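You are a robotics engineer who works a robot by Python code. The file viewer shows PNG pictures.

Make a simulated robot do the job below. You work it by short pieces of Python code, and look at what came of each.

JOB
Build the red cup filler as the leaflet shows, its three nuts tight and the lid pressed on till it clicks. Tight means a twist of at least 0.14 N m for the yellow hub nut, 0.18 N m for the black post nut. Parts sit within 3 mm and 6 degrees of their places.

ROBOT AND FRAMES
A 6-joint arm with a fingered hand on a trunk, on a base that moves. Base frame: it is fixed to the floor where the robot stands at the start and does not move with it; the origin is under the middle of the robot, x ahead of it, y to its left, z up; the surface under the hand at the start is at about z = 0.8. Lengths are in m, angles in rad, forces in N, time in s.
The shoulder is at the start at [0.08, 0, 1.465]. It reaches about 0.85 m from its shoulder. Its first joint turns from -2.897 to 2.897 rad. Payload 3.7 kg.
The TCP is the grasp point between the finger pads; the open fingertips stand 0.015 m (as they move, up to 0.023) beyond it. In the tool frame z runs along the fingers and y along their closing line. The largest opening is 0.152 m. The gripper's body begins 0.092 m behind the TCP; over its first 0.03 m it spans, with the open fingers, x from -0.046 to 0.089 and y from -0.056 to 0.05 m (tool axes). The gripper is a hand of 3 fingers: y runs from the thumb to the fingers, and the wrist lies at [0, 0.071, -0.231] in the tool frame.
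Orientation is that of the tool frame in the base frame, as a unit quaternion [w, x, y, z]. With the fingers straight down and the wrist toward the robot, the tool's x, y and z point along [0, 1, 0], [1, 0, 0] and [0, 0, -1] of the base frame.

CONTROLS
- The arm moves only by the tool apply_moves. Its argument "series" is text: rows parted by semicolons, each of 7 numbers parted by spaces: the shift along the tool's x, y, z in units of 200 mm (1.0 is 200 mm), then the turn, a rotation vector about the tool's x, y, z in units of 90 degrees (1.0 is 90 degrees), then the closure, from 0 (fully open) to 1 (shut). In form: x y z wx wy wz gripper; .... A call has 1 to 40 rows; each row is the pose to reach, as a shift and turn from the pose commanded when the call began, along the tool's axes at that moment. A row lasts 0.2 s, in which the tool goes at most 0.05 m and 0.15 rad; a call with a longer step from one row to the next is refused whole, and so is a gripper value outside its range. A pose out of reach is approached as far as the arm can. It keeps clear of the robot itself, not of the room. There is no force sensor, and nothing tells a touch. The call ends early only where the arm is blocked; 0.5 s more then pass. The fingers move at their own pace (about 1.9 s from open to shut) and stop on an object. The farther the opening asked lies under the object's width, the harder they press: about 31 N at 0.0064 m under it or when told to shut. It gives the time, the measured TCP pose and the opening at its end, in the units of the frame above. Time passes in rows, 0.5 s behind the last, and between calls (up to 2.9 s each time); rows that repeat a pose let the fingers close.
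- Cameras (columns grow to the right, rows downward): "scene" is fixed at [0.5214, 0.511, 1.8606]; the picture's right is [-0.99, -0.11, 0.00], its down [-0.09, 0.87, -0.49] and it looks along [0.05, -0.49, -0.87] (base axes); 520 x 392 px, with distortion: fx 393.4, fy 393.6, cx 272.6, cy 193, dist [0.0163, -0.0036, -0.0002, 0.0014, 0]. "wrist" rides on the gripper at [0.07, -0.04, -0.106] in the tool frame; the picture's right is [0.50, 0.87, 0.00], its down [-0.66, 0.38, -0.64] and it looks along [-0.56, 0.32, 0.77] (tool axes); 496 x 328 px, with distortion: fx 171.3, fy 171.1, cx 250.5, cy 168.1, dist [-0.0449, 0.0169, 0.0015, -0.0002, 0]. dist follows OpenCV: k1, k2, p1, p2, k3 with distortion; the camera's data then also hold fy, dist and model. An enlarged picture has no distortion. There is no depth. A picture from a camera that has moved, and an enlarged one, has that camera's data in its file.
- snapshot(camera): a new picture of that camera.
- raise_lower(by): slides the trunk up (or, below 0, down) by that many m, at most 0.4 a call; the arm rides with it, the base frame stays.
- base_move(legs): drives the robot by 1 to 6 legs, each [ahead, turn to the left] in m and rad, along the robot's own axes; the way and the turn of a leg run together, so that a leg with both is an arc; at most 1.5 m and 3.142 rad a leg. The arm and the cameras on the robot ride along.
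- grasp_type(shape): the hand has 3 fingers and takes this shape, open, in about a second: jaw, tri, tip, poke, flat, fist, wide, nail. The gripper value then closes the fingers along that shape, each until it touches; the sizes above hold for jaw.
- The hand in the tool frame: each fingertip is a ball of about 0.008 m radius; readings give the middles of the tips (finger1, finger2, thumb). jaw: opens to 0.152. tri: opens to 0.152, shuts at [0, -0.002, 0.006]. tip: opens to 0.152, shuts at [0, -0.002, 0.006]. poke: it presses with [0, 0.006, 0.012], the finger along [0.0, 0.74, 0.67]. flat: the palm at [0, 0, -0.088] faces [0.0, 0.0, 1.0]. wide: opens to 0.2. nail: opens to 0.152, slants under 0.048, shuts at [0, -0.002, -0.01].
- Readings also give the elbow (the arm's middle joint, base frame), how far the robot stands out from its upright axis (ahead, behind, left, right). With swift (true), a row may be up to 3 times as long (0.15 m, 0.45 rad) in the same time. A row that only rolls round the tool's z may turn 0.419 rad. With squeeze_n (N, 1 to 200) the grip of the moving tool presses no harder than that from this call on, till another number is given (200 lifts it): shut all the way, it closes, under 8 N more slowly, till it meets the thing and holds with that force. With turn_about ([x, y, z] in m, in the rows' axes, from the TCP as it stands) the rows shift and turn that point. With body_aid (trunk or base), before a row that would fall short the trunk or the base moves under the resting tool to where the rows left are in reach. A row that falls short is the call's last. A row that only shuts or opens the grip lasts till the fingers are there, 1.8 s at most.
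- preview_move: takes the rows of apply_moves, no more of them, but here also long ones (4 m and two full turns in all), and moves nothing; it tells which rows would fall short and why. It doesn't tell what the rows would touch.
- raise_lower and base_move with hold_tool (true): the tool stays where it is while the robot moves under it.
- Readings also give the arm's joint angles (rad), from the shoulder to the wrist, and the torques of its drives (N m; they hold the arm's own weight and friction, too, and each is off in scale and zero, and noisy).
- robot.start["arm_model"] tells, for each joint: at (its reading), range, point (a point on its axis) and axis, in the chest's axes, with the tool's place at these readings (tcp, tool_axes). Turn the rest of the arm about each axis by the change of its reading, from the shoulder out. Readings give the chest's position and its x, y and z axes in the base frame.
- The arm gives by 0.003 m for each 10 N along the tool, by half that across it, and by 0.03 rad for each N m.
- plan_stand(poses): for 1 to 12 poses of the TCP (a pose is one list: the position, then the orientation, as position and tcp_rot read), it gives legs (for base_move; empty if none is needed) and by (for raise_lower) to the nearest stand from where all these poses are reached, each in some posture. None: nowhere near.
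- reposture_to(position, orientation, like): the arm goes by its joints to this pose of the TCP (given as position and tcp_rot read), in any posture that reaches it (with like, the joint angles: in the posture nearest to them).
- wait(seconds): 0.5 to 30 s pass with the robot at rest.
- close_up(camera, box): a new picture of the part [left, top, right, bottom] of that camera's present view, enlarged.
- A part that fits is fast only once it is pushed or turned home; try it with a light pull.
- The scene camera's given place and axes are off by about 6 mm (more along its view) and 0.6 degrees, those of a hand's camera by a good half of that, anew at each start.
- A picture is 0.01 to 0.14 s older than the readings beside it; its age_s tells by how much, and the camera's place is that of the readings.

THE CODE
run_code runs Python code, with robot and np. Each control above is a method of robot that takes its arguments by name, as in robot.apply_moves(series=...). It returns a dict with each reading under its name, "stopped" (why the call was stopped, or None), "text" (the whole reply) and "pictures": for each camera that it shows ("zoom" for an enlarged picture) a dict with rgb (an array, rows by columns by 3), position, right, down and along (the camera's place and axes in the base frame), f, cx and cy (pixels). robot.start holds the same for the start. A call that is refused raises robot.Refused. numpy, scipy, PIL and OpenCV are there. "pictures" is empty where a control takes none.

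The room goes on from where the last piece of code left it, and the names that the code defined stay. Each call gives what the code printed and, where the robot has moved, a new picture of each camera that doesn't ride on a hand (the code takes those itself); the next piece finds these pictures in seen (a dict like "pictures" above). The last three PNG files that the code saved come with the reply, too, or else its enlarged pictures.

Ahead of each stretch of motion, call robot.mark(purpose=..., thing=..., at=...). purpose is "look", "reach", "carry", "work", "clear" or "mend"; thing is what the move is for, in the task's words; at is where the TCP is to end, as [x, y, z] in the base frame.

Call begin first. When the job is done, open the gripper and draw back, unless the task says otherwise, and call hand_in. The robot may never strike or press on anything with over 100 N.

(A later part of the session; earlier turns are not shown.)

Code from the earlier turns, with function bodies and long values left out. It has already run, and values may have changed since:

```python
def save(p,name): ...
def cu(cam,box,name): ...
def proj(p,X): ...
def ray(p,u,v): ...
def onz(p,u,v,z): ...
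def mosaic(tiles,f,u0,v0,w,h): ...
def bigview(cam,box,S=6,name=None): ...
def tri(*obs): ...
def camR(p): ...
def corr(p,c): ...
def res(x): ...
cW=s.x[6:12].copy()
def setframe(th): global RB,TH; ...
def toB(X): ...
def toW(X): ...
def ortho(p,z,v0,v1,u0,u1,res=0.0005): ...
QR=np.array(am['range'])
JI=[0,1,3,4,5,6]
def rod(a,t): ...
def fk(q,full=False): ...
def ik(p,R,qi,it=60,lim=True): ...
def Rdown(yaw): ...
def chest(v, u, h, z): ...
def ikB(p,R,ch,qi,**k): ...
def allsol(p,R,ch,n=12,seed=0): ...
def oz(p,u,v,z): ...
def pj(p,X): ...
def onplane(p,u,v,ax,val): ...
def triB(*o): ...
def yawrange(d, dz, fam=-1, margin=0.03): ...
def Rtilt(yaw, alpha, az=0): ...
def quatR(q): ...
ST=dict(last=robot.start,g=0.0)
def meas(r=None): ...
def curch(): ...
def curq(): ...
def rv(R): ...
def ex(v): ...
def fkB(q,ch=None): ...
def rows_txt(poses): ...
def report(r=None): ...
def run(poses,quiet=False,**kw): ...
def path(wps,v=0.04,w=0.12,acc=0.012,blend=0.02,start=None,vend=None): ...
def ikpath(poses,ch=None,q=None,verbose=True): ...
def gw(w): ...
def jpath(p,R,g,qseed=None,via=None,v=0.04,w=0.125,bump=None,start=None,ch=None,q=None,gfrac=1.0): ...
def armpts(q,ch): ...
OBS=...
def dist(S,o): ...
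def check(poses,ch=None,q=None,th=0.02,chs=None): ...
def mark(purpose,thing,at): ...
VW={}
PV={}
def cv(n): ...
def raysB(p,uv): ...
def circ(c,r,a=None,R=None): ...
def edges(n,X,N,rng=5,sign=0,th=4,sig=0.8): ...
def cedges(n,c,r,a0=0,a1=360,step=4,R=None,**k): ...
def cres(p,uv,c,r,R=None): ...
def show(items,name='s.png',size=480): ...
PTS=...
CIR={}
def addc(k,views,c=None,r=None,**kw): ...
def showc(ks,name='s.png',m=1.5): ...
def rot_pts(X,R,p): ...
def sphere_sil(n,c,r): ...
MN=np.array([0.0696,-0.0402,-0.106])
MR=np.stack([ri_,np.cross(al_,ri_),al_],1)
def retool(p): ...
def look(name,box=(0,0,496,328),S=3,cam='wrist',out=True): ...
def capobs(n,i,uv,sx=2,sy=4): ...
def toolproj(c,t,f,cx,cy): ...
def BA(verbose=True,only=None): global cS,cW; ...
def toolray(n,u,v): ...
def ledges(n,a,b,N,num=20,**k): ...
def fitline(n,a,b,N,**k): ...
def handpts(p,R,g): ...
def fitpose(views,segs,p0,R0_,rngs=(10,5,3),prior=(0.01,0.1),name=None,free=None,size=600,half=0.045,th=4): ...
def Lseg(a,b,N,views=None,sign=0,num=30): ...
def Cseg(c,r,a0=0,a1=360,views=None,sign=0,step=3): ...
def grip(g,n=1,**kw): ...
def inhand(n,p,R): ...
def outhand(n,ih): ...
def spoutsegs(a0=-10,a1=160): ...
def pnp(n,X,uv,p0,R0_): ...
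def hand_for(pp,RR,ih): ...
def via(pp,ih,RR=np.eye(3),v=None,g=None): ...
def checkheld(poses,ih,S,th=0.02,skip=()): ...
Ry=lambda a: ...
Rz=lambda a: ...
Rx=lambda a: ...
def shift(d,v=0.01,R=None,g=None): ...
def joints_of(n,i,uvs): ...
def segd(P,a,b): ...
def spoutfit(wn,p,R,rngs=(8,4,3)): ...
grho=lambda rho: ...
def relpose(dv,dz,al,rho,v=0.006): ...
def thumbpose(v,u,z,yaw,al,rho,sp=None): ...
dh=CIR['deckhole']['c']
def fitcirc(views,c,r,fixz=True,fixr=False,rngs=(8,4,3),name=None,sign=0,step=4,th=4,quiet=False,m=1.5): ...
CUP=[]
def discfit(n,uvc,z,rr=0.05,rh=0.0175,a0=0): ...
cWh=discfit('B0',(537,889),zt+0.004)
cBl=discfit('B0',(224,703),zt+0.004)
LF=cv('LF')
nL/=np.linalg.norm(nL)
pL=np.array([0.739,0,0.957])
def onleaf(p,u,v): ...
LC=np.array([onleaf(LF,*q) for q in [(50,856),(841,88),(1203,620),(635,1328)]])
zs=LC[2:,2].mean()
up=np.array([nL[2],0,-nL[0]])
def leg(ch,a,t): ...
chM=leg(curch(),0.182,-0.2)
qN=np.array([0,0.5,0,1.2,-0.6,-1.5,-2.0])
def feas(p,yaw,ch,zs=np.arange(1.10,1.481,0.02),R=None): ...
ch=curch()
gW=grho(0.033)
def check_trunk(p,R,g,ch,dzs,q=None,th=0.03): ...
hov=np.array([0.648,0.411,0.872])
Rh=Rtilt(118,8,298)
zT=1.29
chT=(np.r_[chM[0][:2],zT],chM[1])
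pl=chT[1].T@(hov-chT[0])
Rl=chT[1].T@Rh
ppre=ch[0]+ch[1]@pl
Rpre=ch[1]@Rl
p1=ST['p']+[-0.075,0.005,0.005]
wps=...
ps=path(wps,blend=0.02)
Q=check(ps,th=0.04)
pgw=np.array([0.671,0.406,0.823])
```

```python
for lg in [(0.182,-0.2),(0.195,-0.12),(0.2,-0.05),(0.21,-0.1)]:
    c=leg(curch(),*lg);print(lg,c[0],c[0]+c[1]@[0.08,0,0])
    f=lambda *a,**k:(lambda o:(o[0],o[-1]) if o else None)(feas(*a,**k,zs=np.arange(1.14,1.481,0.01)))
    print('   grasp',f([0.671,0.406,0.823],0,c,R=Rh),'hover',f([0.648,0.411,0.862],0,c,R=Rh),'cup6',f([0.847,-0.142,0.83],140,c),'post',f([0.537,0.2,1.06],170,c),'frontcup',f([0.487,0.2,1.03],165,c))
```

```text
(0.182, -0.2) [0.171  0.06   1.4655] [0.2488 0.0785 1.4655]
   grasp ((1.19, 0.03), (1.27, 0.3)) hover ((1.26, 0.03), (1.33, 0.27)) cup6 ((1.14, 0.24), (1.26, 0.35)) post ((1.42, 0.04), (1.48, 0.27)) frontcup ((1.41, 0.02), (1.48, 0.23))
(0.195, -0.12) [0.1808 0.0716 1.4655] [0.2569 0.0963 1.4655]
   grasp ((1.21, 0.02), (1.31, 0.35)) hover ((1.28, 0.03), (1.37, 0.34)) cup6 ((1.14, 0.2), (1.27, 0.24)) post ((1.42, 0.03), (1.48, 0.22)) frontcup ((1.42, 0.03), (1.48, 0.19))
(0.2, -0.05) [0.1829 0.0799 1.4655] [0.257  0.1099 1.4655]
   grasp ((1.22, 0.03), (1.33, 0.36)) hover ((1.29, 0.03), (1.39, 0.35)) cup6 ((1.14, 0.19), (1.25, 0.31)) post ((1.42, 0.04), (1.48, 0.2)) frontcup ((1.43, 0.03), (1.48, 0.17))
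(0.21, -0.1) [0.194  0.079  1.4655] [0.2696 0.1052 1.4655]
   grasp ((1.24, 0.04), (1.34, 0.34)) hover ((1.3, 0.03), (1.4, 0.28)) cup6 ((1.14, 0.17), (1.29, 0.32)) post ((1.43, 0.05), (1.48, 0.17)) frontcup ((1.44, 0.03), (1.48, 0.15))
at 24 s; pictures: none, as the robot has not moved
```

```python
LG=(0.195,-0.12);chM=leg(curch(),*LG);zT=1.30;hov=np.array([0.648,0.411,0.864])
chT=(np.r_[chM[0][:2],zT],chM[1])
pl=chT[1].T@(hov-chT[0]);Rl=chT[1].T@Rh
ppre=ch[0]+ch[1]@pl;Rpre=ch[1]@Rl;print(ppre)
wps=[(p1,ST['R'],None,0.02)]+jpath(ppre,Rpre,gW,qseed=[-0.6,0.7,0,0.7,-0.6,-1.8,-1.1],start=(p1,ST['R'],ST['g']),bump=[0,-0.14,0,0.2,0,0.0,0])
ps=path(wps,blend=0.02);Q=check(ps[2:],th=0.04)
check_trunk(hov,Rh,gW,chT,np.linspace(0,0.1655,15),Q[-1])
t=robot.preview_move(series=rows_txt(ps))['text'];print(t)
assert 'every row' in t
mark('clear','spout',ppre)
run(ps)
S13=look('S13',(275,160,325,210),S=14,cam='scene',out=False)
W13=look('W13',S=3)
show([('S13',dh,0.025,[circ([dh[0],dh[1],0.935],0.0181)])],size=520)
```

```text
[0.4227 0.3933 1.0296]
rows 25 ik err 1e-05 limit margin 0.071 max step 0.14 end q [-0.55  0.79  0.    0.91 -0.83 -1.94 -1.41]
  near: {'deck': (np.float64(1.7), 15, 'fing'), 'legL': (np.float64(21.4), 15, 'fing'), 'railL': (np.float64(24.2), 6, 'fing'), 'railR': (np.float64(29.5), 0, 'fing')}
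  trunk: {'deck': (np.float64(0.0264), np.float64(0.0), 'cam'), 'leaf': (np.float64(0.0223), np.float64(0.0), 'fing'), 'shelf': (np.float64(0.0158), np.float64(0.0), 'fing')}
every row is in reach
fingertips at the last pose, as now bent (base frame): [[0.509, 0.192, 1.019], [0.581, 0.205, 1.019], [0.556, 0.137, 1.029]]
t 29.8 tcp [0.4227 0.3927 1.0285] err mm [-0.0094 -0.5966 -1.129 ] rot err deg [-0.14 -0.07 -0.26] w 0.0492 stop None
  q [-0.557, 0.787, 0.0, 0.911, -0.834, -1.941, -1.405] tau [-0.02, 12.62, 0.24, 2.61, -0.68, -0.18, -0.12] chest [-0.0001  0.0007  1.4655] tips [[0.0291, 0.0169, 0.0065], [-0.029, 0.017, 0.0054], [-0.0001, -0.033, 0.0067]]
at 30 s; pictures: scene, W13.png, s.png
```

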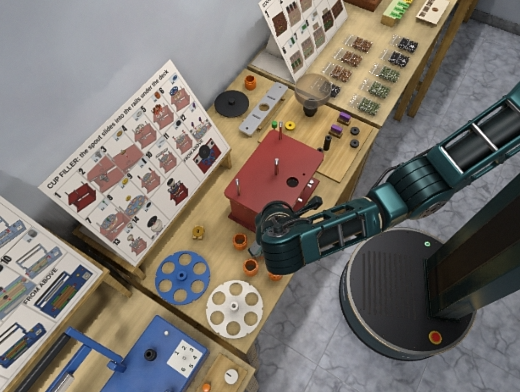

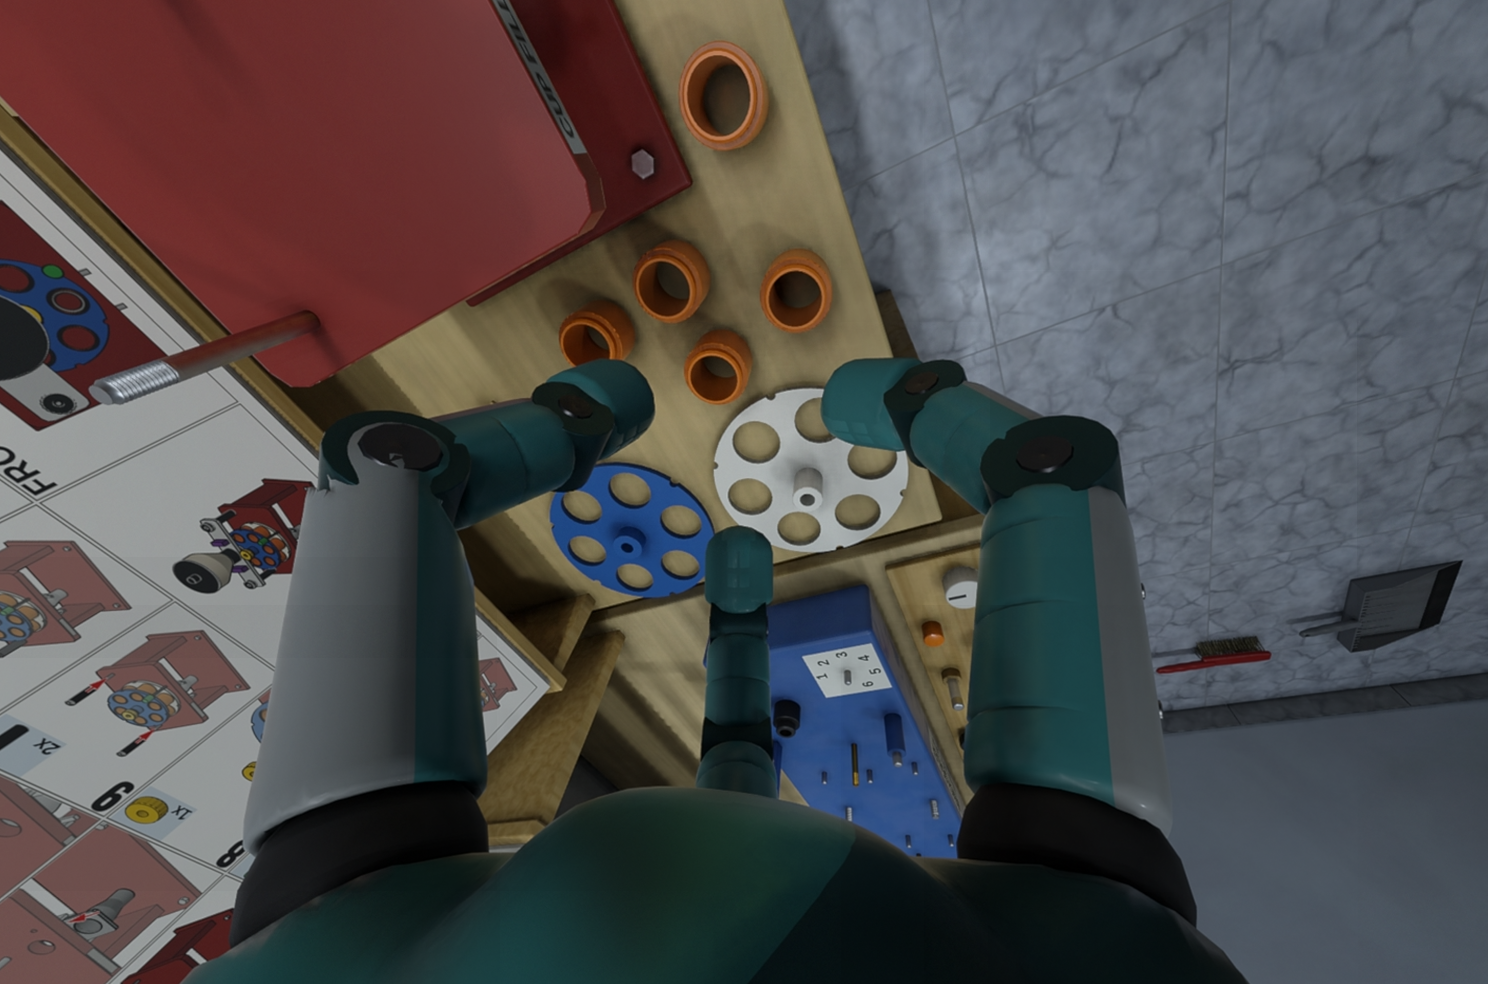

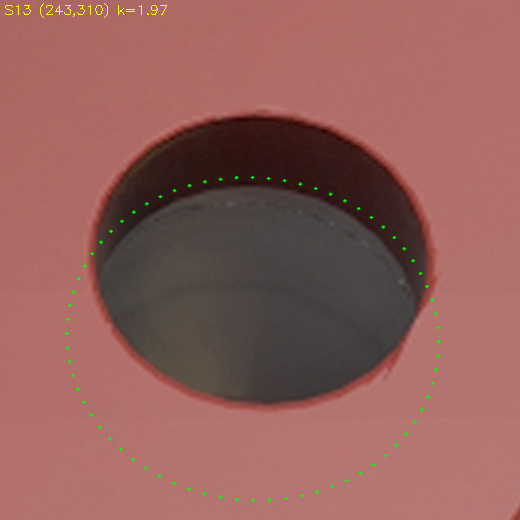

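```python
addc('cup1',['W13'],rng=5)
for k in (2,3,4): addc('cup%d'%k,['W13','B0'],CUP[k-1],0.0149,rng=4)
c,_=triB((cv('W13'),807,499),(cv('B0'),533.5,873));addc('whub',['W13','B0'],c,0.0055,rng=3,step=8)
c,_=triB((cv('W13'),627,547),(cv('B0'),218,690));addc('bhub',['W13','B0'],c,0.0055,rng=3,step=8)
addc('wh90',['W13','B0'],cWh+[0.025,-0.0433,0],0.018,rng=4);addc('bh90',['W13','B0'],cBl+[-0.025,-0.0433,0],0.018,rng=4)
BA(only=['cup1','cup2','cup3','cup4','whub','bhub','wh90','bh90','deckhole','spouthole','ynuthole'])
print('shelf corner',triB((cv('W13'),565,686),(cv('LF'),622,1365)),'leaf corner',triB((cv('W13'),549,690),(cv('LF'),635,1328)))
print('deck corner',[oz(cv('W13'),*q,0.950) for q in [(275,378),(290,387),(312,385),(345,367),(570,236),(590,212),(587,187)]])
showc(['cup1','cup2','wh90'])
```

```text
cost 145.73899011052504 cS [ -3.3546  -3.0347  10.6382 -15.6055   4.3409  -5.741 ] +- [1.7 2.2 2.6 1.9 1.4 1.5]
cW [ 1.9905  1.6259 -1.1461  4.6068 10.7446 -2.4549] +- [0.3 0.5 0.8 1.4 1.7 1.5]
W0 [-0.2  -0.35  0.12  0.24 -0.21 -0.71]
W1 [ 0.4   0.22 -0.17 -0.16 -0.59 -1.83]
W10 [-0.29  0.18  0.07 -0.13 -0.25  0.02]
W13 [ 0.63  0.6  -1.43 -0.43 -0.01 -0.35]
W2 [-0.25 -0.27 -0.13 -0.78  0.33  0.9 ]
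W5 [ 0.23 -0.63  0.6   1.28 -0.05  2.35]
W9 [-0.1  -0.31  0.18  0.76  2.23 -0.61]
tool obs [[1.0, 3.8], [3.7, 5.4], [-0.3, -0.8], [-0.5, -3.4]]
cup1 [0.4169 0.2998 0.8419] 29.8 {'W5': (45, 0.17), 'B0': (90, 0.16), 'W9': (52, 1.05), 'W13': (90, 0.26)}
cup2 [0.4178 0.3972 0.8409] 29.66 {'W13': (73, 0.1), 'B0': (90, 0.09)}
cup3 [0.4845 0.3631 0.8403] 29.76 {'W13': (89, 0.16), 'B0': (90, 0.11)}
cup4 [0.4822 0.4215 0.8405] 29.71 {'W13': (74, 0.19), 'B0': (90, 0.14)}
whub [0.4625 0.5312 0.8342] 10.98 {'W13': (45, 0.21), 'B0': (45, 0.13)}
bhub [0.63   0.535  0.8191] 10.92 {'W13': (45, 0.26), 'B0': (45, 0.09)}
wh90 [0.4874 0.488  0.806 ] 35.95 {'W13': (61, 0.17), 'B0': (90, 0.11)}
bh90 [0.6048 0.4918 0.805 ] 35.82 {'W13': (53, 0.12), 'B0': (90, 0.17)}
deckhole [0.4874 0.1989 0.9496] 32.32 {'W5': (60, 0.43), 'S5': (59, 0.7), 'W9': (90, 0.41)}
spouthole [0.5716 0.0049 0.8664] 36.06 {'W1': (60, 0.16), 'S1': (68, 0.21), 'W0': (58, 0.2), 'W2': (62, 0.25)}
ynuthole [ 0.6323 -0.0511  0.8243] 10.47 {'W1': (60, 0.06), 'S1': (60, 0.14), 'W0': (60, 0.11), 'W2': (60, 0.24), 'S2': (90, 0.21)}
shelf corner (array([0.7081, 0.6021, 0.8964]), [0.1, 0.1]) leaf corner (array([0.7077, 0.5884, 0.9097]), [0.1, 0.1])
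deck corner [array([0.6276, 0.3152, 0.95  ]), array([0.6247, 0.321 , 0.95  ]), array([0.6135, 0.3245, 0.95  ]), array([0.591 , 0.3248, 0.95  ]), array([0.4673, 0.3241, 0.95  ]), array([0.4563, 0.321 , 0.95  ]), array([0.4529, 0.3145, 0.95  ])]
at 30 s; pictures: s.png
```

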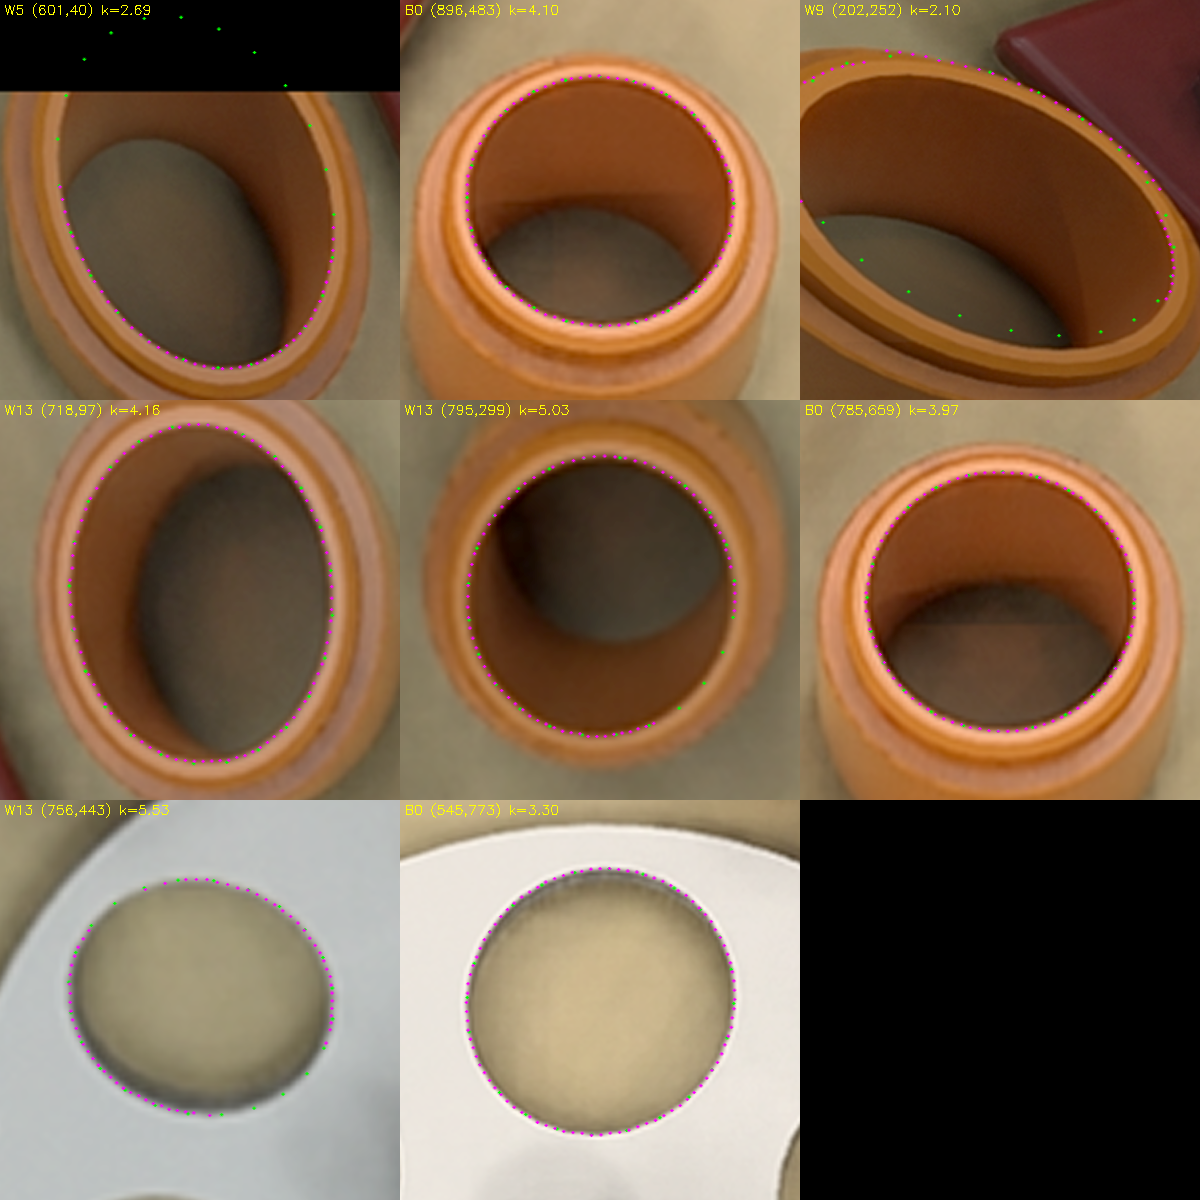

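```python
del CIR['cup1']['obs']['W9']
BA(only=['cup1','cup2','cup3','cup4','whub','bhub','wh90','bh90','deckhole','spouthole','ynuthole'])
for k in ('postC','postR','postL'): print(k,triB(*[(cv(n),u,v) for n,u,v in PTS[k]]))
OBS['shelf']=('b',[0.705,0.165,0.888],[0.90,0.605,0.90])
def resync(r,ch_old):
    """carry the commanded pose along with a move of the base or trunk"""
    ST['last']=r;c=curch();Rr_=c[1]@ch_old[1].T
    ST['p']=c[0]+Rr_@(ST['p']-ch_old[0]);U,_,Vt=np.linalg.svd(Rr_@ST['R']);ST['R']=U@Vt;report()
def drive(*legs,**k):
    c=curch();r=robot.base_move(legs=[list(l) for l in legs],**k)
    if k.get('hold_tool'): ST['last']=r;report()
    else: resync(r,c)
    print(r['robot x, y, heading'],r['chest position'],r['chest axes']);return r
def trunk(by,**k):
    r=robot.raise_lower(by=float(by),**k);z0=curch()[0][2];ST['last']=r
    if not k.get('hold_tool'): ST['p']=ST['p']+[0,0,curch()[0][2]-z0]
    report();return r
mark('reach','washer',[0.671,0.406,0.82])
drive(LG)
```

```text
cost 105.61463448417067 cS [ -3.5261  -3.3652   9.4938 -15.87     4.1609  -4.5545] +- [1.7 2.3 2.5 2.  1.4 1.5]
cW [ 2.0405  1.4008 -1.4578  3.7533 10.46   -1.6992] +- [0.3 0.5 0.8 1.5 1.7 1.4]
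W0 [-0.32 -0.33  0.05  0.48 -0.43 -0.5 ]
W1 [ 0.38  0.3  -0.16  0.31 -0.63 -1.62]
W10 [-0.2   0.2   0.06 -0.15 -0.18  0.04]
W13 [ 0.3   0.41 -0.74 -0.54 -0.3  -0.47]
W2 [-0.24 -0.22 -0.12 -0.62  0.38  0.73]
W5 [ 0.34 -0.83  0.91  0.46  1.29  1.23]
W9 [-0.03 -0.3  -0.38  0.75  0.87  0.14]
tool obs [[0.7, 4.4], [3.8, 6.1], [-0.3, -0.6], [-0.4, -3.5]]
cup1 [0.4174 0.2997 0.8403] 29.75 {'W5': (45, 0.09), 'B0': (90, 0.14), 'W13': (90, 0.1)}
cup2 [0.4184 0.3974 0.8397] 29.73 {'W13': (73, 0.11), 'B0': (90, 0.09)}
cup3 [0.4852 0.3631 0.8392] 29.83 {'W13': (89, 0.15), 'B0': (90, 0.1)}
cup4 [0.483  0.4216 0.8394] 29.78 {'W13': (74, 0.18), 'B0': (90, 0.14)}
whub [0.4633 0.5317 0.8332] 11.0 {'W13': (45, 0.22), 'B0': (45, 0.12)}
bhub [0.6312 0.5353 0.8182] 10.95 {'W13': (45, 0.26), 'B0': (45, 0.09)}
wh90 [0.4882 0.4883 0.805 ] 36.03 {'W13': (61, 0.17), 'B0': (90, 0.1)}
bh90 [0.6059 0.4921 0.804 ] 35.9 {'W13': (53, 0.12), 'B0': (90, 0.17)}
deckhole [0.4876 0.1991 0.9498] 32.33 {'W5': (60, 0.51), 'S5': (59, 0.63), 'W9': (90, 0.34)}
spouthole [0.5717 0.005  0.8665] 36.1 {'W1': (60, 0.14), 'S1': (68, 0.18), 'W0': (58, 0.2), 'W2': (62, 0.26)}
ynuthole [ 0.6325 -0.0511  0.8243] 10.47 {'W1': (60, 0.06), 'S1': (60, 0.14), 'W0': (60, 0.1), 'W2': (60, 0.25), 'S2': (90, 0.22)}
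postC (array([0.5377, 0.1991, 1.0188]), [0.3, 0.1, 0.4])
postR (array([0.5868, 0.094 , 1.0256]), [0.4, 0.4, 0.0])
postL (array([0.5871, 0.3039, 1.0259]), [0.1, 0.1])
t 31.6 tcp [0.6449 0.409  1.0325] err mm [-0.1164  0.4061  0.9587] rot err deg [-0.07 -0.08 -0.24] w 0.0492 stop None
  q [-0.557, 0.787, 0.0, 0.913, -0.834, -1.941, -1.403] tau [0.4, 11.8, -0.1, 3.15, -0.75, -0.14, -0.09] chest [0.1758 0.0701 1.4654] tips [[0.0291, 0.0169, 0.0065], [-0.029, 0.017, 0.0054], [-0.0001, -0.033, 0.0067]]
[0.1953, -0.0116, -0.12] [0.189, -0.0103, 1.4654] [[0.9925, -0.1221, 0.0036], [0.1221, 0.9925, -0.0003], [-0.0035, 0.0007, 1.0]]
at 32 s; pictures: scene
```

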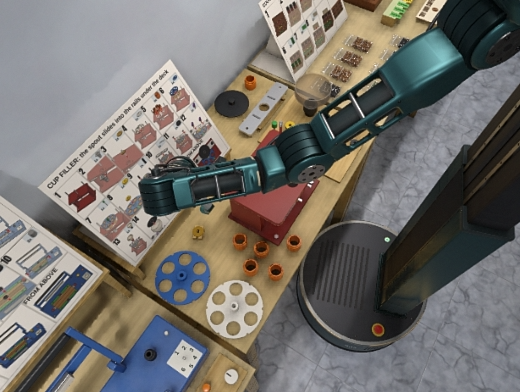

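```python
c=curch();LP=(c[1].T@(ST['p']-c[0]),c[1].T@ST['R'])
trunk(zT-1.4655)
c=curch();print(c[0],ST['last']['chest axes'])
ST['p']=c[0]+c[1]@LP[0];U,_,Vt=np.linalg.svd(c[1]@LP[1]);ST['R']=U@Vt;report()
W14=look('W14',S=3)
S14=look('S14',(170,190,260,270),S=8,cam='scene')
```

```text
t 34.1 tcp [0.6474 0.409  0.8639] err mm [ 2.3909  0.4649 -2.5413] rot err deg [-0.27  0.07 -0.26] w 0.0492 stop None
  q [-0.557, 0.787, 0.0, 0.915, -0.836, -1.944, -1.407] tau [-0.23, 12.43, 0.41, 2.78, -0.56, -0.05, -0.17] chest [0.1816 0.0716 1.3003] tips [[0.0291, 0.0169, 0.0065], [-0.029, 0.017, 0.0054], [-0.0001, -0.033, 0.0067]]
[0.1816 0.0716 1.3003] [[0.9925, -0.1219, 0.0], [0.1219, 0.9925, -0.0001], [0.0, 0.0001, 1.0]]
t 34.1 tcp [0.6474 0.409  0.8639] err mm [-1.7798 -0.785  -0.6127] rot err deg [-0.22 -0.12 -0.27] w 0.0492 stop None
  q [-0.557, 0.787, 0.0, 0.915, -0.836, -1.944, -1.407] tau [-0.23, 12.43, 0.41, 2.78, -0.56, -0.05, -0.17] chest [0.1816 0.0716 1.3003] tips [[0.0291, 0.0169, 0.0065], [-0.029, 0.017, 0.0054], [-0.0001, -0.033, 0.0067]]
at 34 s; pictures: scene, W14.png, S14.png
```

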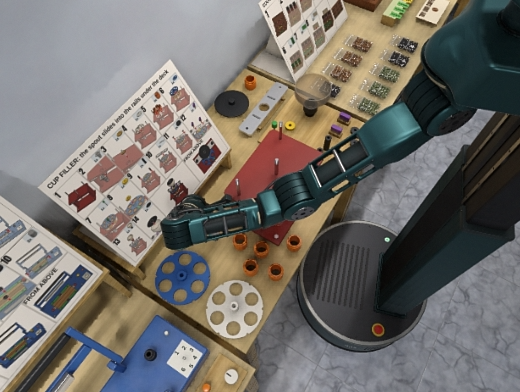

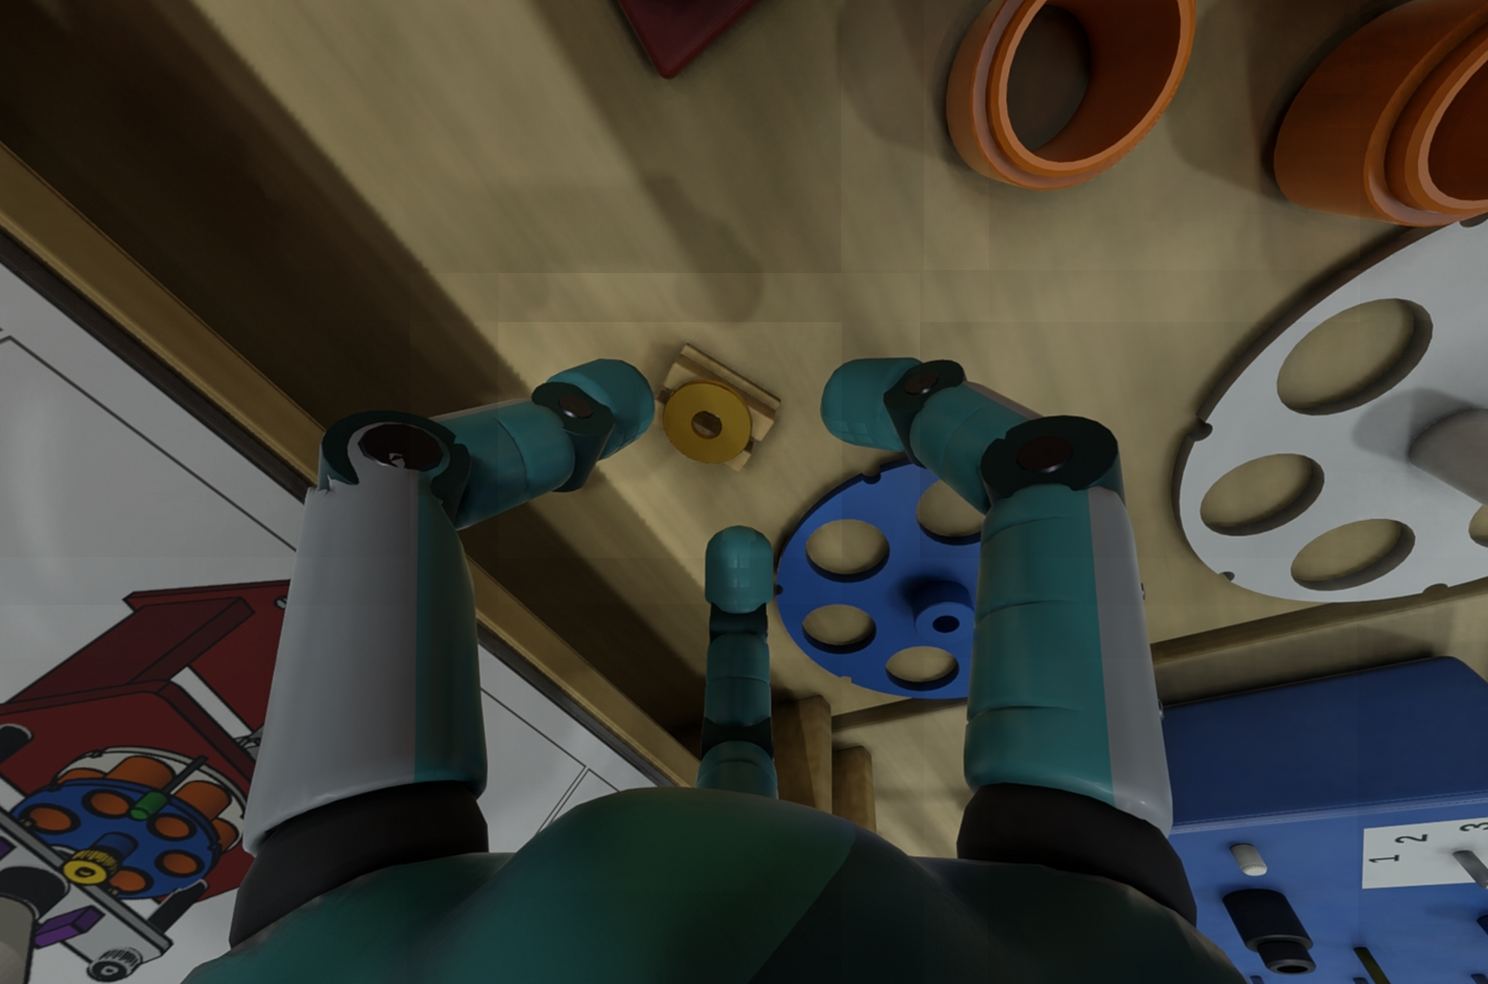

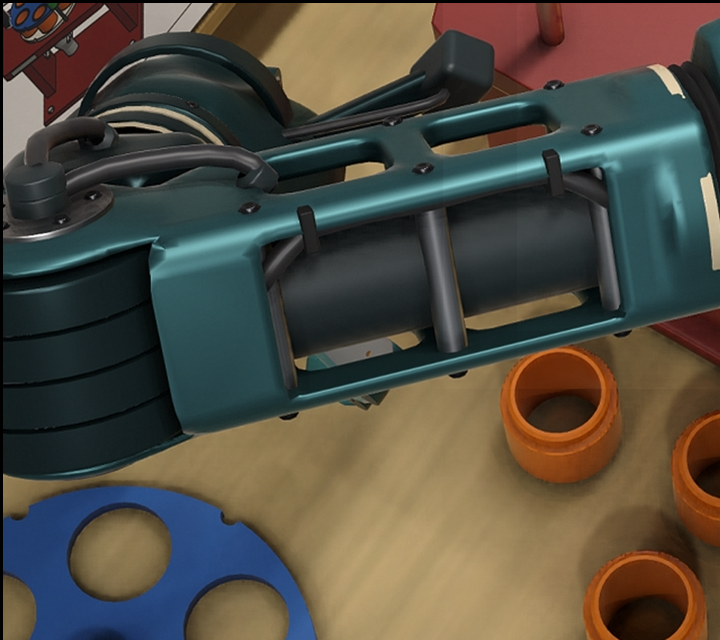

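```python
W14b=look('W14b',(205,105,275,165),S=12)
c,_=triB((cv('W14'),706,423),(cv('B0'),317,427));print(c,_)
addc('washerhole',['W14','B0'],c,0.0055,rng=4,step=8)
addc('cup5',['B0',('W14',60,240)],CUP[4]-[0,0,0.002],0.0149,rng=8)
addc('bhub',['W14'],rng=6,step=8);addc('wh90',['W14'],rng=7)
c,_=triB((cv('W14'),848,549),(cv('B0'),239,593));addc('bhb',['W14','B0'],c,0.018,rng=4)
BA(only=['washerhole','cup5','bhub','wh90','bhb'])
PV['W14b']=PV['W14']
showc(['washerhole','cup5','wh90'])
```

```text
[0.67   0.4084 0.814 ] [0.9, 0.9]
cost 146.58419539455286 cS [ -2.7761  -1.6329  10.6786 -14.4481   3.8324  -5.3102] +- [1.6 1.9 2.  1.7 1.4 1.3]
cW [ 1.8243  1.4425 -1.4915  3.5419 11.5687 -1.9748] +- [0.3 0.5 0.7 1.4 1.5 1.3]
W0 [-0.16 -0.39  0.19  0.41 -0.33 -0.83]
W1 [ 0.28  0.28 -0.13  0.21 -0.59 -1.62]
W10 [-0.15  0.2   0.02 -0.15 -0.12  0.03]
W13 [ 0.53  0.26 -1.07 -0.44 -0.14 -0.54]
W14 [-0.49  0.16  0.11 -0.03 -0.28  0.22]
W2 [-0.31 -0.17 -0.14 -0.63  0.39  0.84]
W5 [ 0.21 -0.73  0.95  0.49  1.04  1.28]
W9 [ 0.02 -0.29 -0.42  0.77  0.84  0.14]
tool obs [[1.0, 4.2], [4.1, 5.8], [-0.2, -0.8], [-0.4, -3.7]]
washerhole [0.6692 0.4083 0.8161] 10.78 {'W14': (44, 0.27), 'B0': (33, 0.28)}
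cup5 [0.5481 0.3736 0.8397] 29.87 {'B0': (90, 0.07), 'W14': (32, 0.09)}
bhub [0.63  0.535 0.819] 10.85 {'W13': (45, 0.23), 'B0': (45, 0.23), 'W14': (45, 0.16)}
wh90 [0.4875 0.488  0.8057] 35.97 {'W13': (61, 0.16), 'B0': (90, 0.1), 'W14': (80, 0.14)}
bhb [0.6547 0.4917 0.8047] 35.74 {'W14': (90, 0.21), 'B0': (90, 0.48)}
at 34 s; pictures: W14b.png, s.png
```

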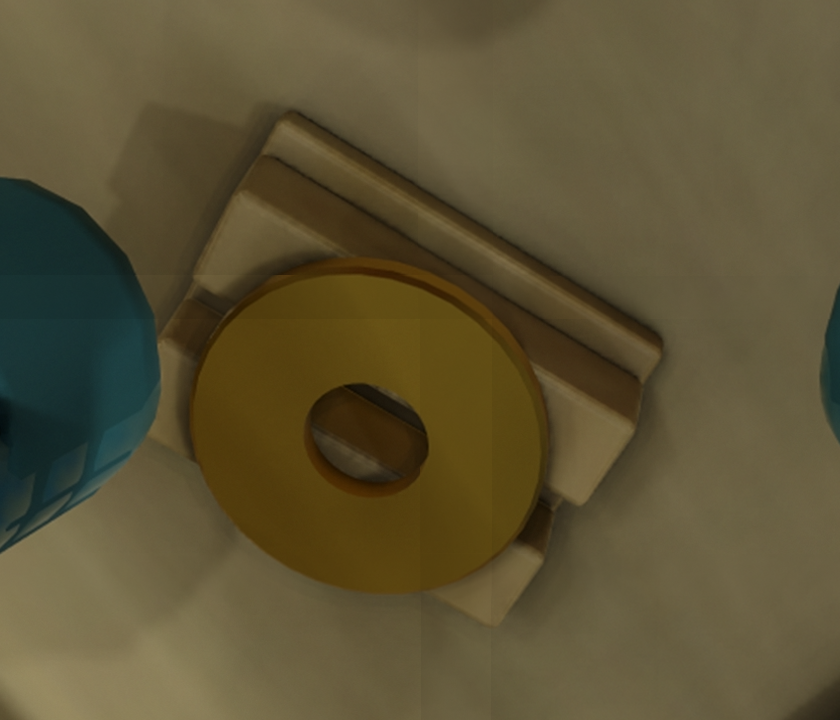

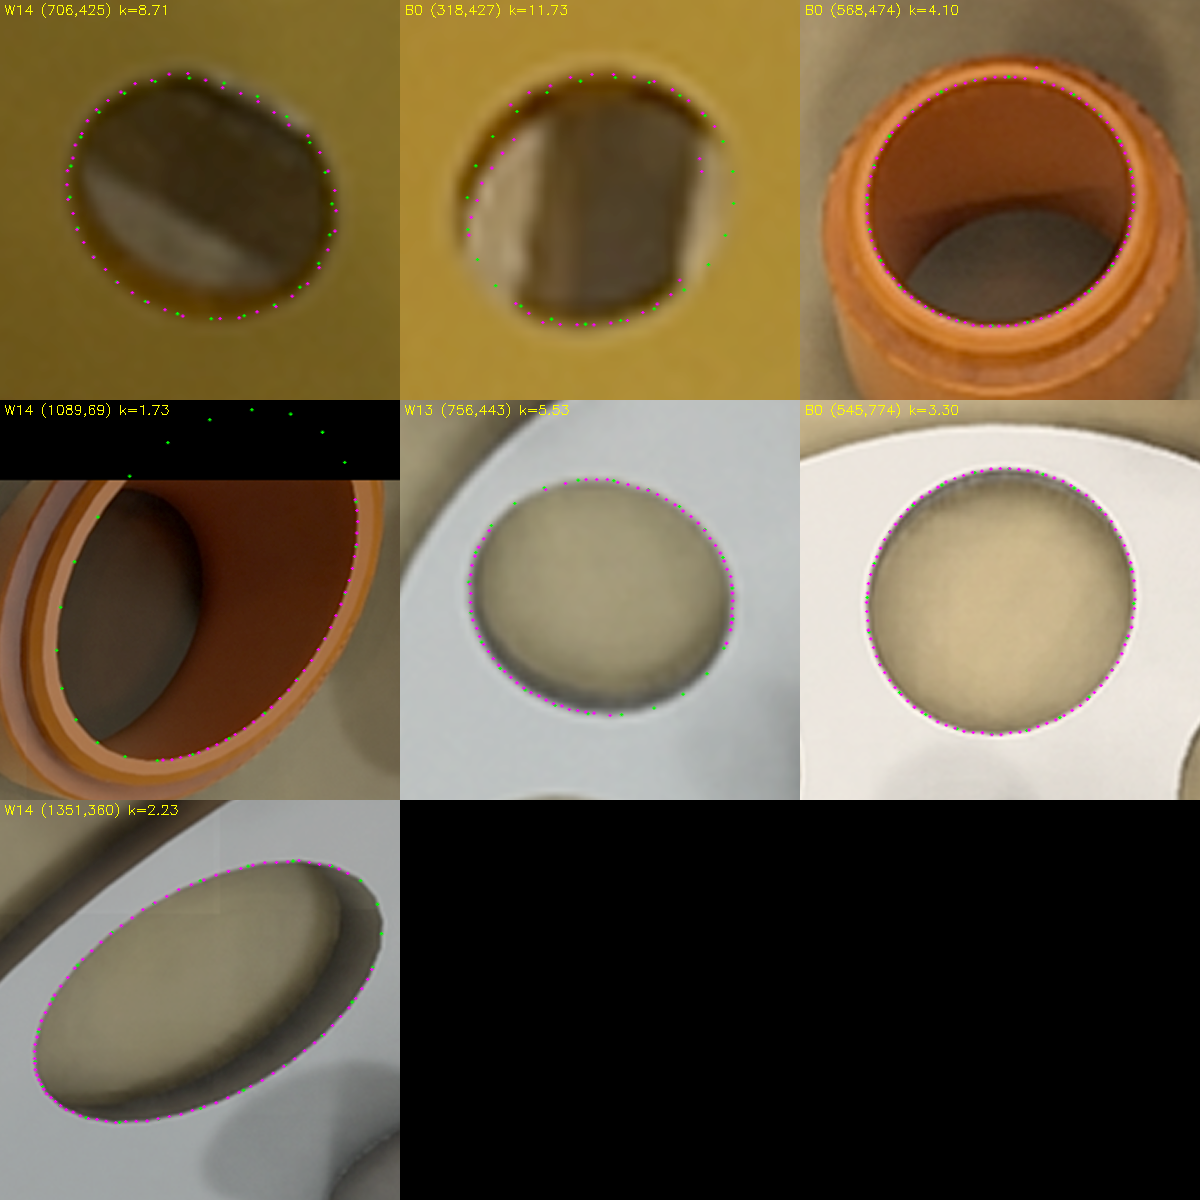

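```python
cWa,r=fitcirc([('W14b',-30,150),('B0',-130,30)],CIR['washerhole']['c'],0.016,fixz=False,rngs=(5,3,2),name='s.png')
c2,r2=fitcirc([('W14b',0,360)],cWa,0.0055,rngs=(5,3))
w=cv('W14b');zb=cWa[2]-0.003
Bp=np.array([oz(w,*q,zb) for q in [(244,190),(637,424),(580,506),(193,277),(545,552),(495,627),(161,340)]]);
dirb=Bp[0]-Bp[1];dirb/=np.linalg.norm(dirb);azb=np.degrees(np.arctan2(dirb[1],dirb[0]))%360;print(azb)
Rb=Rz(azb);print(((Bp-cWa)@Rb*1000).round(1))
print('plate',(np.array([oz(w,*q,0.8045) for q in [(288,124),(655,357),(268,156),(640,380)]])-cWa)@Rb*1000)
print('shelf edge',[onplane(cv('W14'),*q,2,0.8965) for q in [(0,175),(300,480),(560,640)]],[onleaf(cv('W14'),*q) for q in [(0,235),(300,500),(600,730)]])
```

```text
circ [0.669  0.4084 0.8156] dia 32.06 res 0.3 n 70
circ [0.6693 0.4087 0.8156] dia 11.16 res 0.14 n 82
297.80713014209897
[[ 19.2 -12.9  -3. ]
 [-19.7 -12.9  -3. ]
 [-19.8  -3.1  -3. ]
 [ 19.6  -3.5  -3. ]
 [-19.5   2.8  -3. ]
 [-19.7  12.6  -3. ]
 [ 19.6   3.5  -3. ]]
plate [[ 18.8022 -16.613  -11.078 ]
 [-19.1426 -15.7519 -11.078 ]
 [ 19.0548 -13.1164 -11.078 ]
 [-19.2072 -13.0845 -11.078 ]]
shelf edge [array([0.7054, 0.2942, 0.8965]), array([0.717 , 0.351 , 0.8965]), array([0.7005, 0.4141, 0.8965])] [array([0.7078, 0.3014, 0.9025]), array([0.7091, 0.3542, 0.9049]), array([0.7083, 0.4422, 0.9035])]
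at 34 s; pictures: s.png
```

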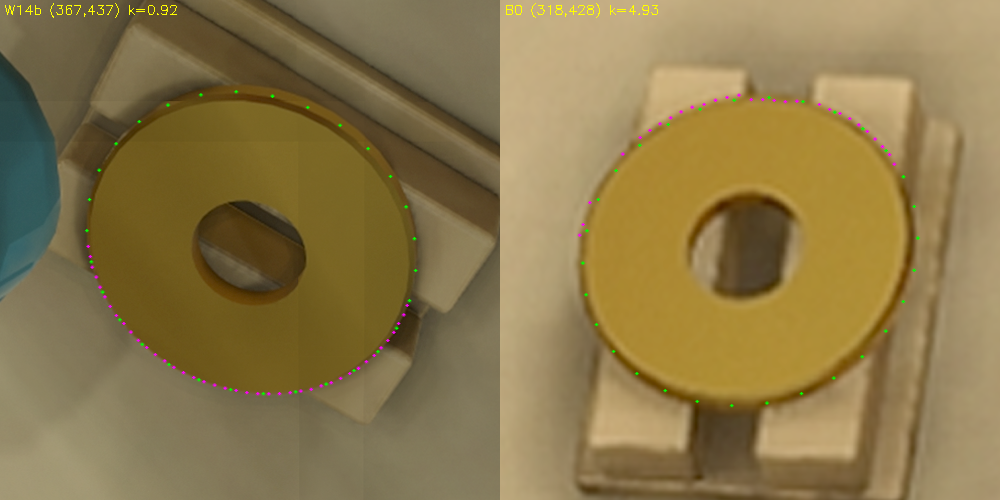

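```python
def check(poses,ch=None,q=None,th=0.02,need=None,skip=()):
    ch=ch or curch();Q=ikpath(poses,ch,q);res={}
    for i,((p,R,g),qq) in enumerate(zip(poses,Q)):
        S=np.r_[handpts(p,R,g),armpts(qq,ch)]
        for n,o in OBS.items():
            if n in skip: continue
            d=dist(S,o);j=d.argmin()
            if n not in res or d[j]<res[n][0]: res[n]=(d[j],i,'fing' if j<27 else 'palm' if j<43 else 'cam' if j<45 else 'arm')
    print('  near:',{n:(round(float(v[0])*1000,1),v[1],v[2]) for n,v in res.items() if v[0]<th})
    if need is not None:
        assert min(v[0] for v in res.values())>need,'too near'
        for (p,R,g),qq in zip(poses,Q):
            assert np.linalg.norm(fkB(qq,ch)[0]-p)<5e-4,'ik'
    return Q
OBS['table']=('b',[0.376,-1.2,0.74],[0.93,1.4,0.8005]);OBS['tray']=('b',[0.395,-0.2,0.8],[0.699,0.05,0.812])
Rw=Rtilt(118,7,298);cw=np.array([0.6693,0.4087,0.815])
cen=cw+Rz(298)@[0.004,0,0];cen[2]=0.8128+0.0125*np.sin(np.radians(7))
pgw=cen-Rw@[0,0,0.006];print(pgw)
EO=np.array([0.001,0.0006,0.0006])
ps=path([(np.array([0.657,0.409,0.842])+EO,Rw,None,0.015),(pgw+[-0.003,0.001,0.012]+EO,Rw,None,0.01),(pgw+EO,Rw,None,0.005)],blend=0.005)
Q=check([(p-EO,R,g) for p,R,g in ps],th=0.015,need=0.0)
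```

```text
[0.6708 0.4058 0.8203]
rows 6 ik err 0.0 limit margin 0.102 max step 0.08 end q [-0.51  0.88  0.    0.56 -0.77 -1.72 -1.24]
  near: {'table': (2.0, 5, 'fing'), 'deck': (5.8, 5, 'cam'), 'legL': (14.9, 5, 'cam'), 'leaf': (5.9, 5, 'palm'), 'shelf': (1.3, 4, 'fing')}
at 34 s; pictures: none, as the robot has not moved
```

```python
ps=path([(np.array([0.657,0.409,0.842])+EO,Rw,None,0.015),(pgw+[-0.003,0.001,0.012]+EO,Rw,None,0.01),(pgw+EO+[-0.0005,0,0.002],Rw,None,0.005)],blend=0.005)
run(ps)
W15=look('W15',(170,90,330,220),S=6)
c,r=fitcirc([('W15',-20,140)],cw,0.0156,fixr=True,fixz=False,rngs=(10,5,3))
p,R=fitpose(['W15'],[Cseg((0,0,0),0.0156,-20,140),Cseg((0,0,0),0.0055)],cw,np.eye(3),prior=(0.01,1e-4),rngs=(12,6,3),name='s.png',half=0.03)
tp,tR=W15['tool'];print('tips in bar frame',((tp+W15['tips']@tR.T-p)@Rz(298)*1000).round(1))
```

```text
t 35.7 tcp [0.6711 0.4066 0.823 ] err mm [-0.2811  0.233   0.1214] rot err deg [-0.22 -0.06 -0.52] w 0.0492 stop None
  q [-0.515, 0.885, 0.0, 0.559, -0.775, -1.731, -1.241] tau [-0.31, 12.76, 0.53, 2.66, -0.52, -0.13, -0.04] chest [0.1817 0.0718 1.3004] tips [[0.0291, 0.0169, 0.0065], [-0.029, 0.017, 0.0054], [-0.0001, -0.033, 0.0067]]
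circ [0.6687 0.4086 0.8201] dia 31.2 res 0.27 n 39
fit [0.669  0.4091 0.8169] rot deg [0. 0. 0.] med res 0.17 n 54
tips in bar frame [[-13.1 -28.3  -2.5]
 [-12.9  29.8  -1.4]
 [ 36.7   0.6   3.6]]
at 36 s; pictures: scene, W15.png, s.png
```

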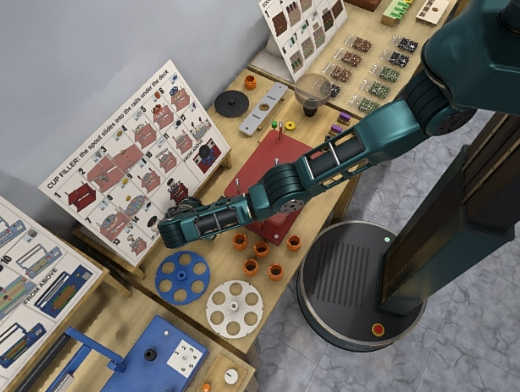

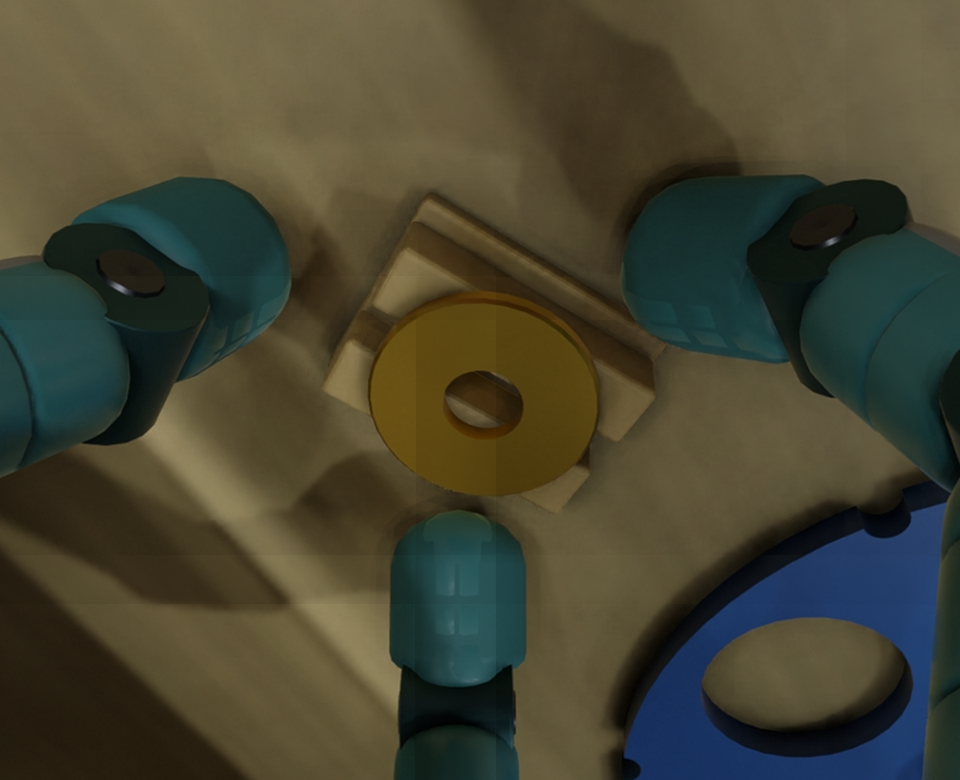

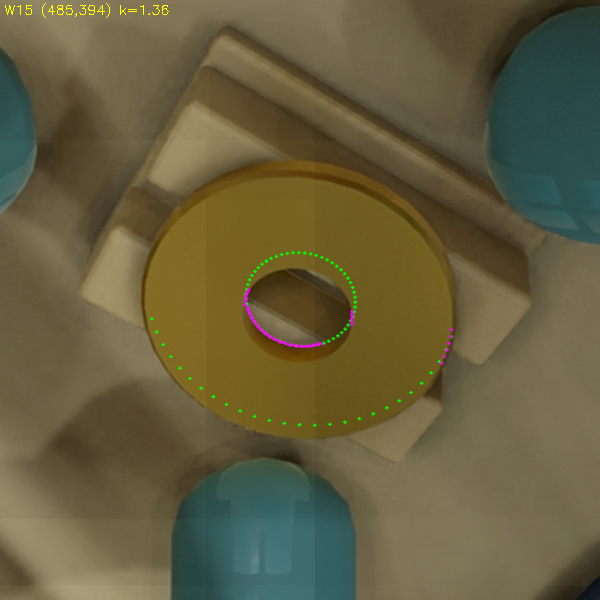

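```python
c0,_=triB((cv('W15'),484,405),(cv('B0'),317,427));print(c0,_)
del CIR['washerhole']
addc('washer',[('W15',-20,140),('W14b',-20,140),('B0',-130,30)],c0,0.0156,rng=5,step=3)
addc('washerhole',['W15','W14b'],c0,0.0055,rng=4)
addc('bhb',['W15'],rng=15);addc('bhb',['W15'],rng=15)
c,r=fitcirc(['W15'],oz(cv('W15'),806,686,0.8047),0.018,rngs=(6,3));addc('bhb',[],);CIR['bhb']['obs']['W15']=cedges('W15',c,r,rng=3)
# W14b is the same pose as W14: move its edges into W14's pixels
def xfer(e,a,b): return (e-[VW[a]['cx'],VW[a]['cy']])*VW[b]['f']/VW[a]['f']+[VW[b]['cx'],VW[b]['cy']]
for k in ('washer','washerhole'): CIR[k]['obs']['W14']=xfer(CIR[k]['obs'].pop('W14b'),'W14b','W14')
BA(only=['washer','washerhole','bhb'])
showc(['washer','washerhole'])
p=CIR['washerhole']['c']
def tipsw(n):
    c=cv(n);Rt=toB(camR(c).T).T@(MR@ex(cW[3:])).T;pt=toB(c['position'])-Rt@(MN+MR@cW[:3]);return pt,Rt
tp,tR=tipsw('W15');print(tp,'tips in bar frame',((tp+W15['tips']@tR.T-p)@Rz(298)*1000).round(1))
```

```text
[0.6686 0.4093 0.8193] [0.4, 0.4]
circ [0.656  0.4954 0.8047] dia 36.55 res 0.18 n 90
Traceback (most recent call last):
  File "code61", line 10, in <module>
    for k in ('washer','washerhole'): CIR[k]['obs']['W14']=xfer(CIR[k]['obs'].pop('W14b'),'W14b','W14')
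                                                                ~~~~~~~~~~~~~~~~~^^^^^^^^
KeyError: 'W14b'
at 36 s; pictures: none, as the robot has not moved
```

```python
for n in ['W0','W1','W2','W3','W4','W5','W6','W7','W8','W9','W10','W11','W12','W13','W14','W15']:
    p=VW[n];tp,tR=p['tool'];d=toB(p['given'])-toB(p['position'])
    print(n,'given-tool (bench)',(d*1000).round(1),'(tool)',(d@tR*1000).round(1),'meas-cmd',((tp-p['cmd'][0])*1000).round(1) if 'cmd' in p else '',PV.get(n,np.zeros(6))[:3]@toB(camR(p).T)*1000)
print(fkB(curq())[0],meas()[0])
```

```text
W0 given-tool (bench) [-0.6  0.6 -1.3] (tool) [ 0.8 -0.3  1.3] meas-cmd  [-0.2406 -0.0309 -0.3965]
W1 given-tool (bench) [ 1.8 -1.3 -0.7] (tool) [0.6 1.8 1.4] meas-cmd [-0.7 -0.1 -1. ] [ 0.0651 -0.2567  0.3278]
W2 given-tool (bench) [-0.3  0.2 -0.8] (tool) [-0.4 -0.5  0.6] meas-cmd [ 0.2 -0.6 -0.6] [-0.1412  0.3485 -0.0584]
W3 given-tool (bench) [-0.3  0.2 -0.8] (tool) [-0.4 -0.5  0.7] meas-cmd [ 0.1 -0.9 -0.7] [0. 0. 0.]
W4 given-tool (bench) [ 1.4  0.2 -1.3] (tool) [0.8 0.3 1.7] meas-cmd [-0.3 -0.8 -0.4] [0. 0. 0.]
W5 given-tool (bench) [ 3.1  0.1 -1.6] (tool) [2.  1.1 2.6] meas-cmd [-1.2  0.1 -0.4] [ 0.5975 -0.141  -1.0468]
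W6 given-tool (bench) [ 0.2 -0.8 -0.5] (tool) [-0.4  0.7  0.6] meas-cmd [-0.4 -1.  -1.2] [0. 0. 0.]
W7 given-tool (bench) [ 0.  -0.7 -1.4] (tool) [-0.8  0.3  1.3] meas-cmd [-0.2 -0.5 -0.9] [0. 0. 0.]
W8 given-tool (bench) [ 1.2 -1.2 -0.9] (tool) [-0.   1.5  1.3] meas-cmd [-0.1 -0.3 -0.9] [0. 0. 0.]
W9 given-tool (bench) [ 1.3  0.6 -0.2] (tool) [ 0.5 -0.3  1.3] meas-cmd [-1.3 -1.1 -0.5] [-0.0481  0.4242  0.2864]
W10 given-tool (bench) [ 1.2  1.3 -2. ] (tool) [ 1.3 -1.5  1.8] meas-cmd [-0.1 -0.9 -0.5] [-0.126  -0.2229 -0.0061]
W11 given-tool (bench) [ 0.2 -0.6  0.8] (tool) [-0.6  0.8 -0.1] meas-cmd [-0.6 -0.8 -1.4] [0. 0. 0.]
W12 given-tool (bench) [-0.1 -0.7  0.3] (tool) [-0.7  0.3 -0.1] meas-cmd [-1.5 -0.6 -0.9] [0. 0. 0.]
W13 given-tool (bench) [-0.  -0.9 -0.1] (tool) [ 0.6 -0.7  0.2] meas-cmd [-0.  -0.6 -1.1] [-0.7726 -0.0977  0.947 ]
W14 given-tool (bench) [ 0.  -1.5  0.9] (tool) [ 0.7 -1.4 -0.7] meas-cmd [-1.8 -0.8 -0.6] [ 0.5177 -0.091   0.0669]
W15 given-tool (bench) [-0.  -1.2 -2.4] (tool) [ 0.6 -0.7  2.5] meas-cmd [-0.3  0.2  0.1] [0. 0. 0.]
[0.6705 0.4068 0.8235] [0.6711 0.4066 0.823 ]
at 36 s; pictures: none, as the robot has not moved
```

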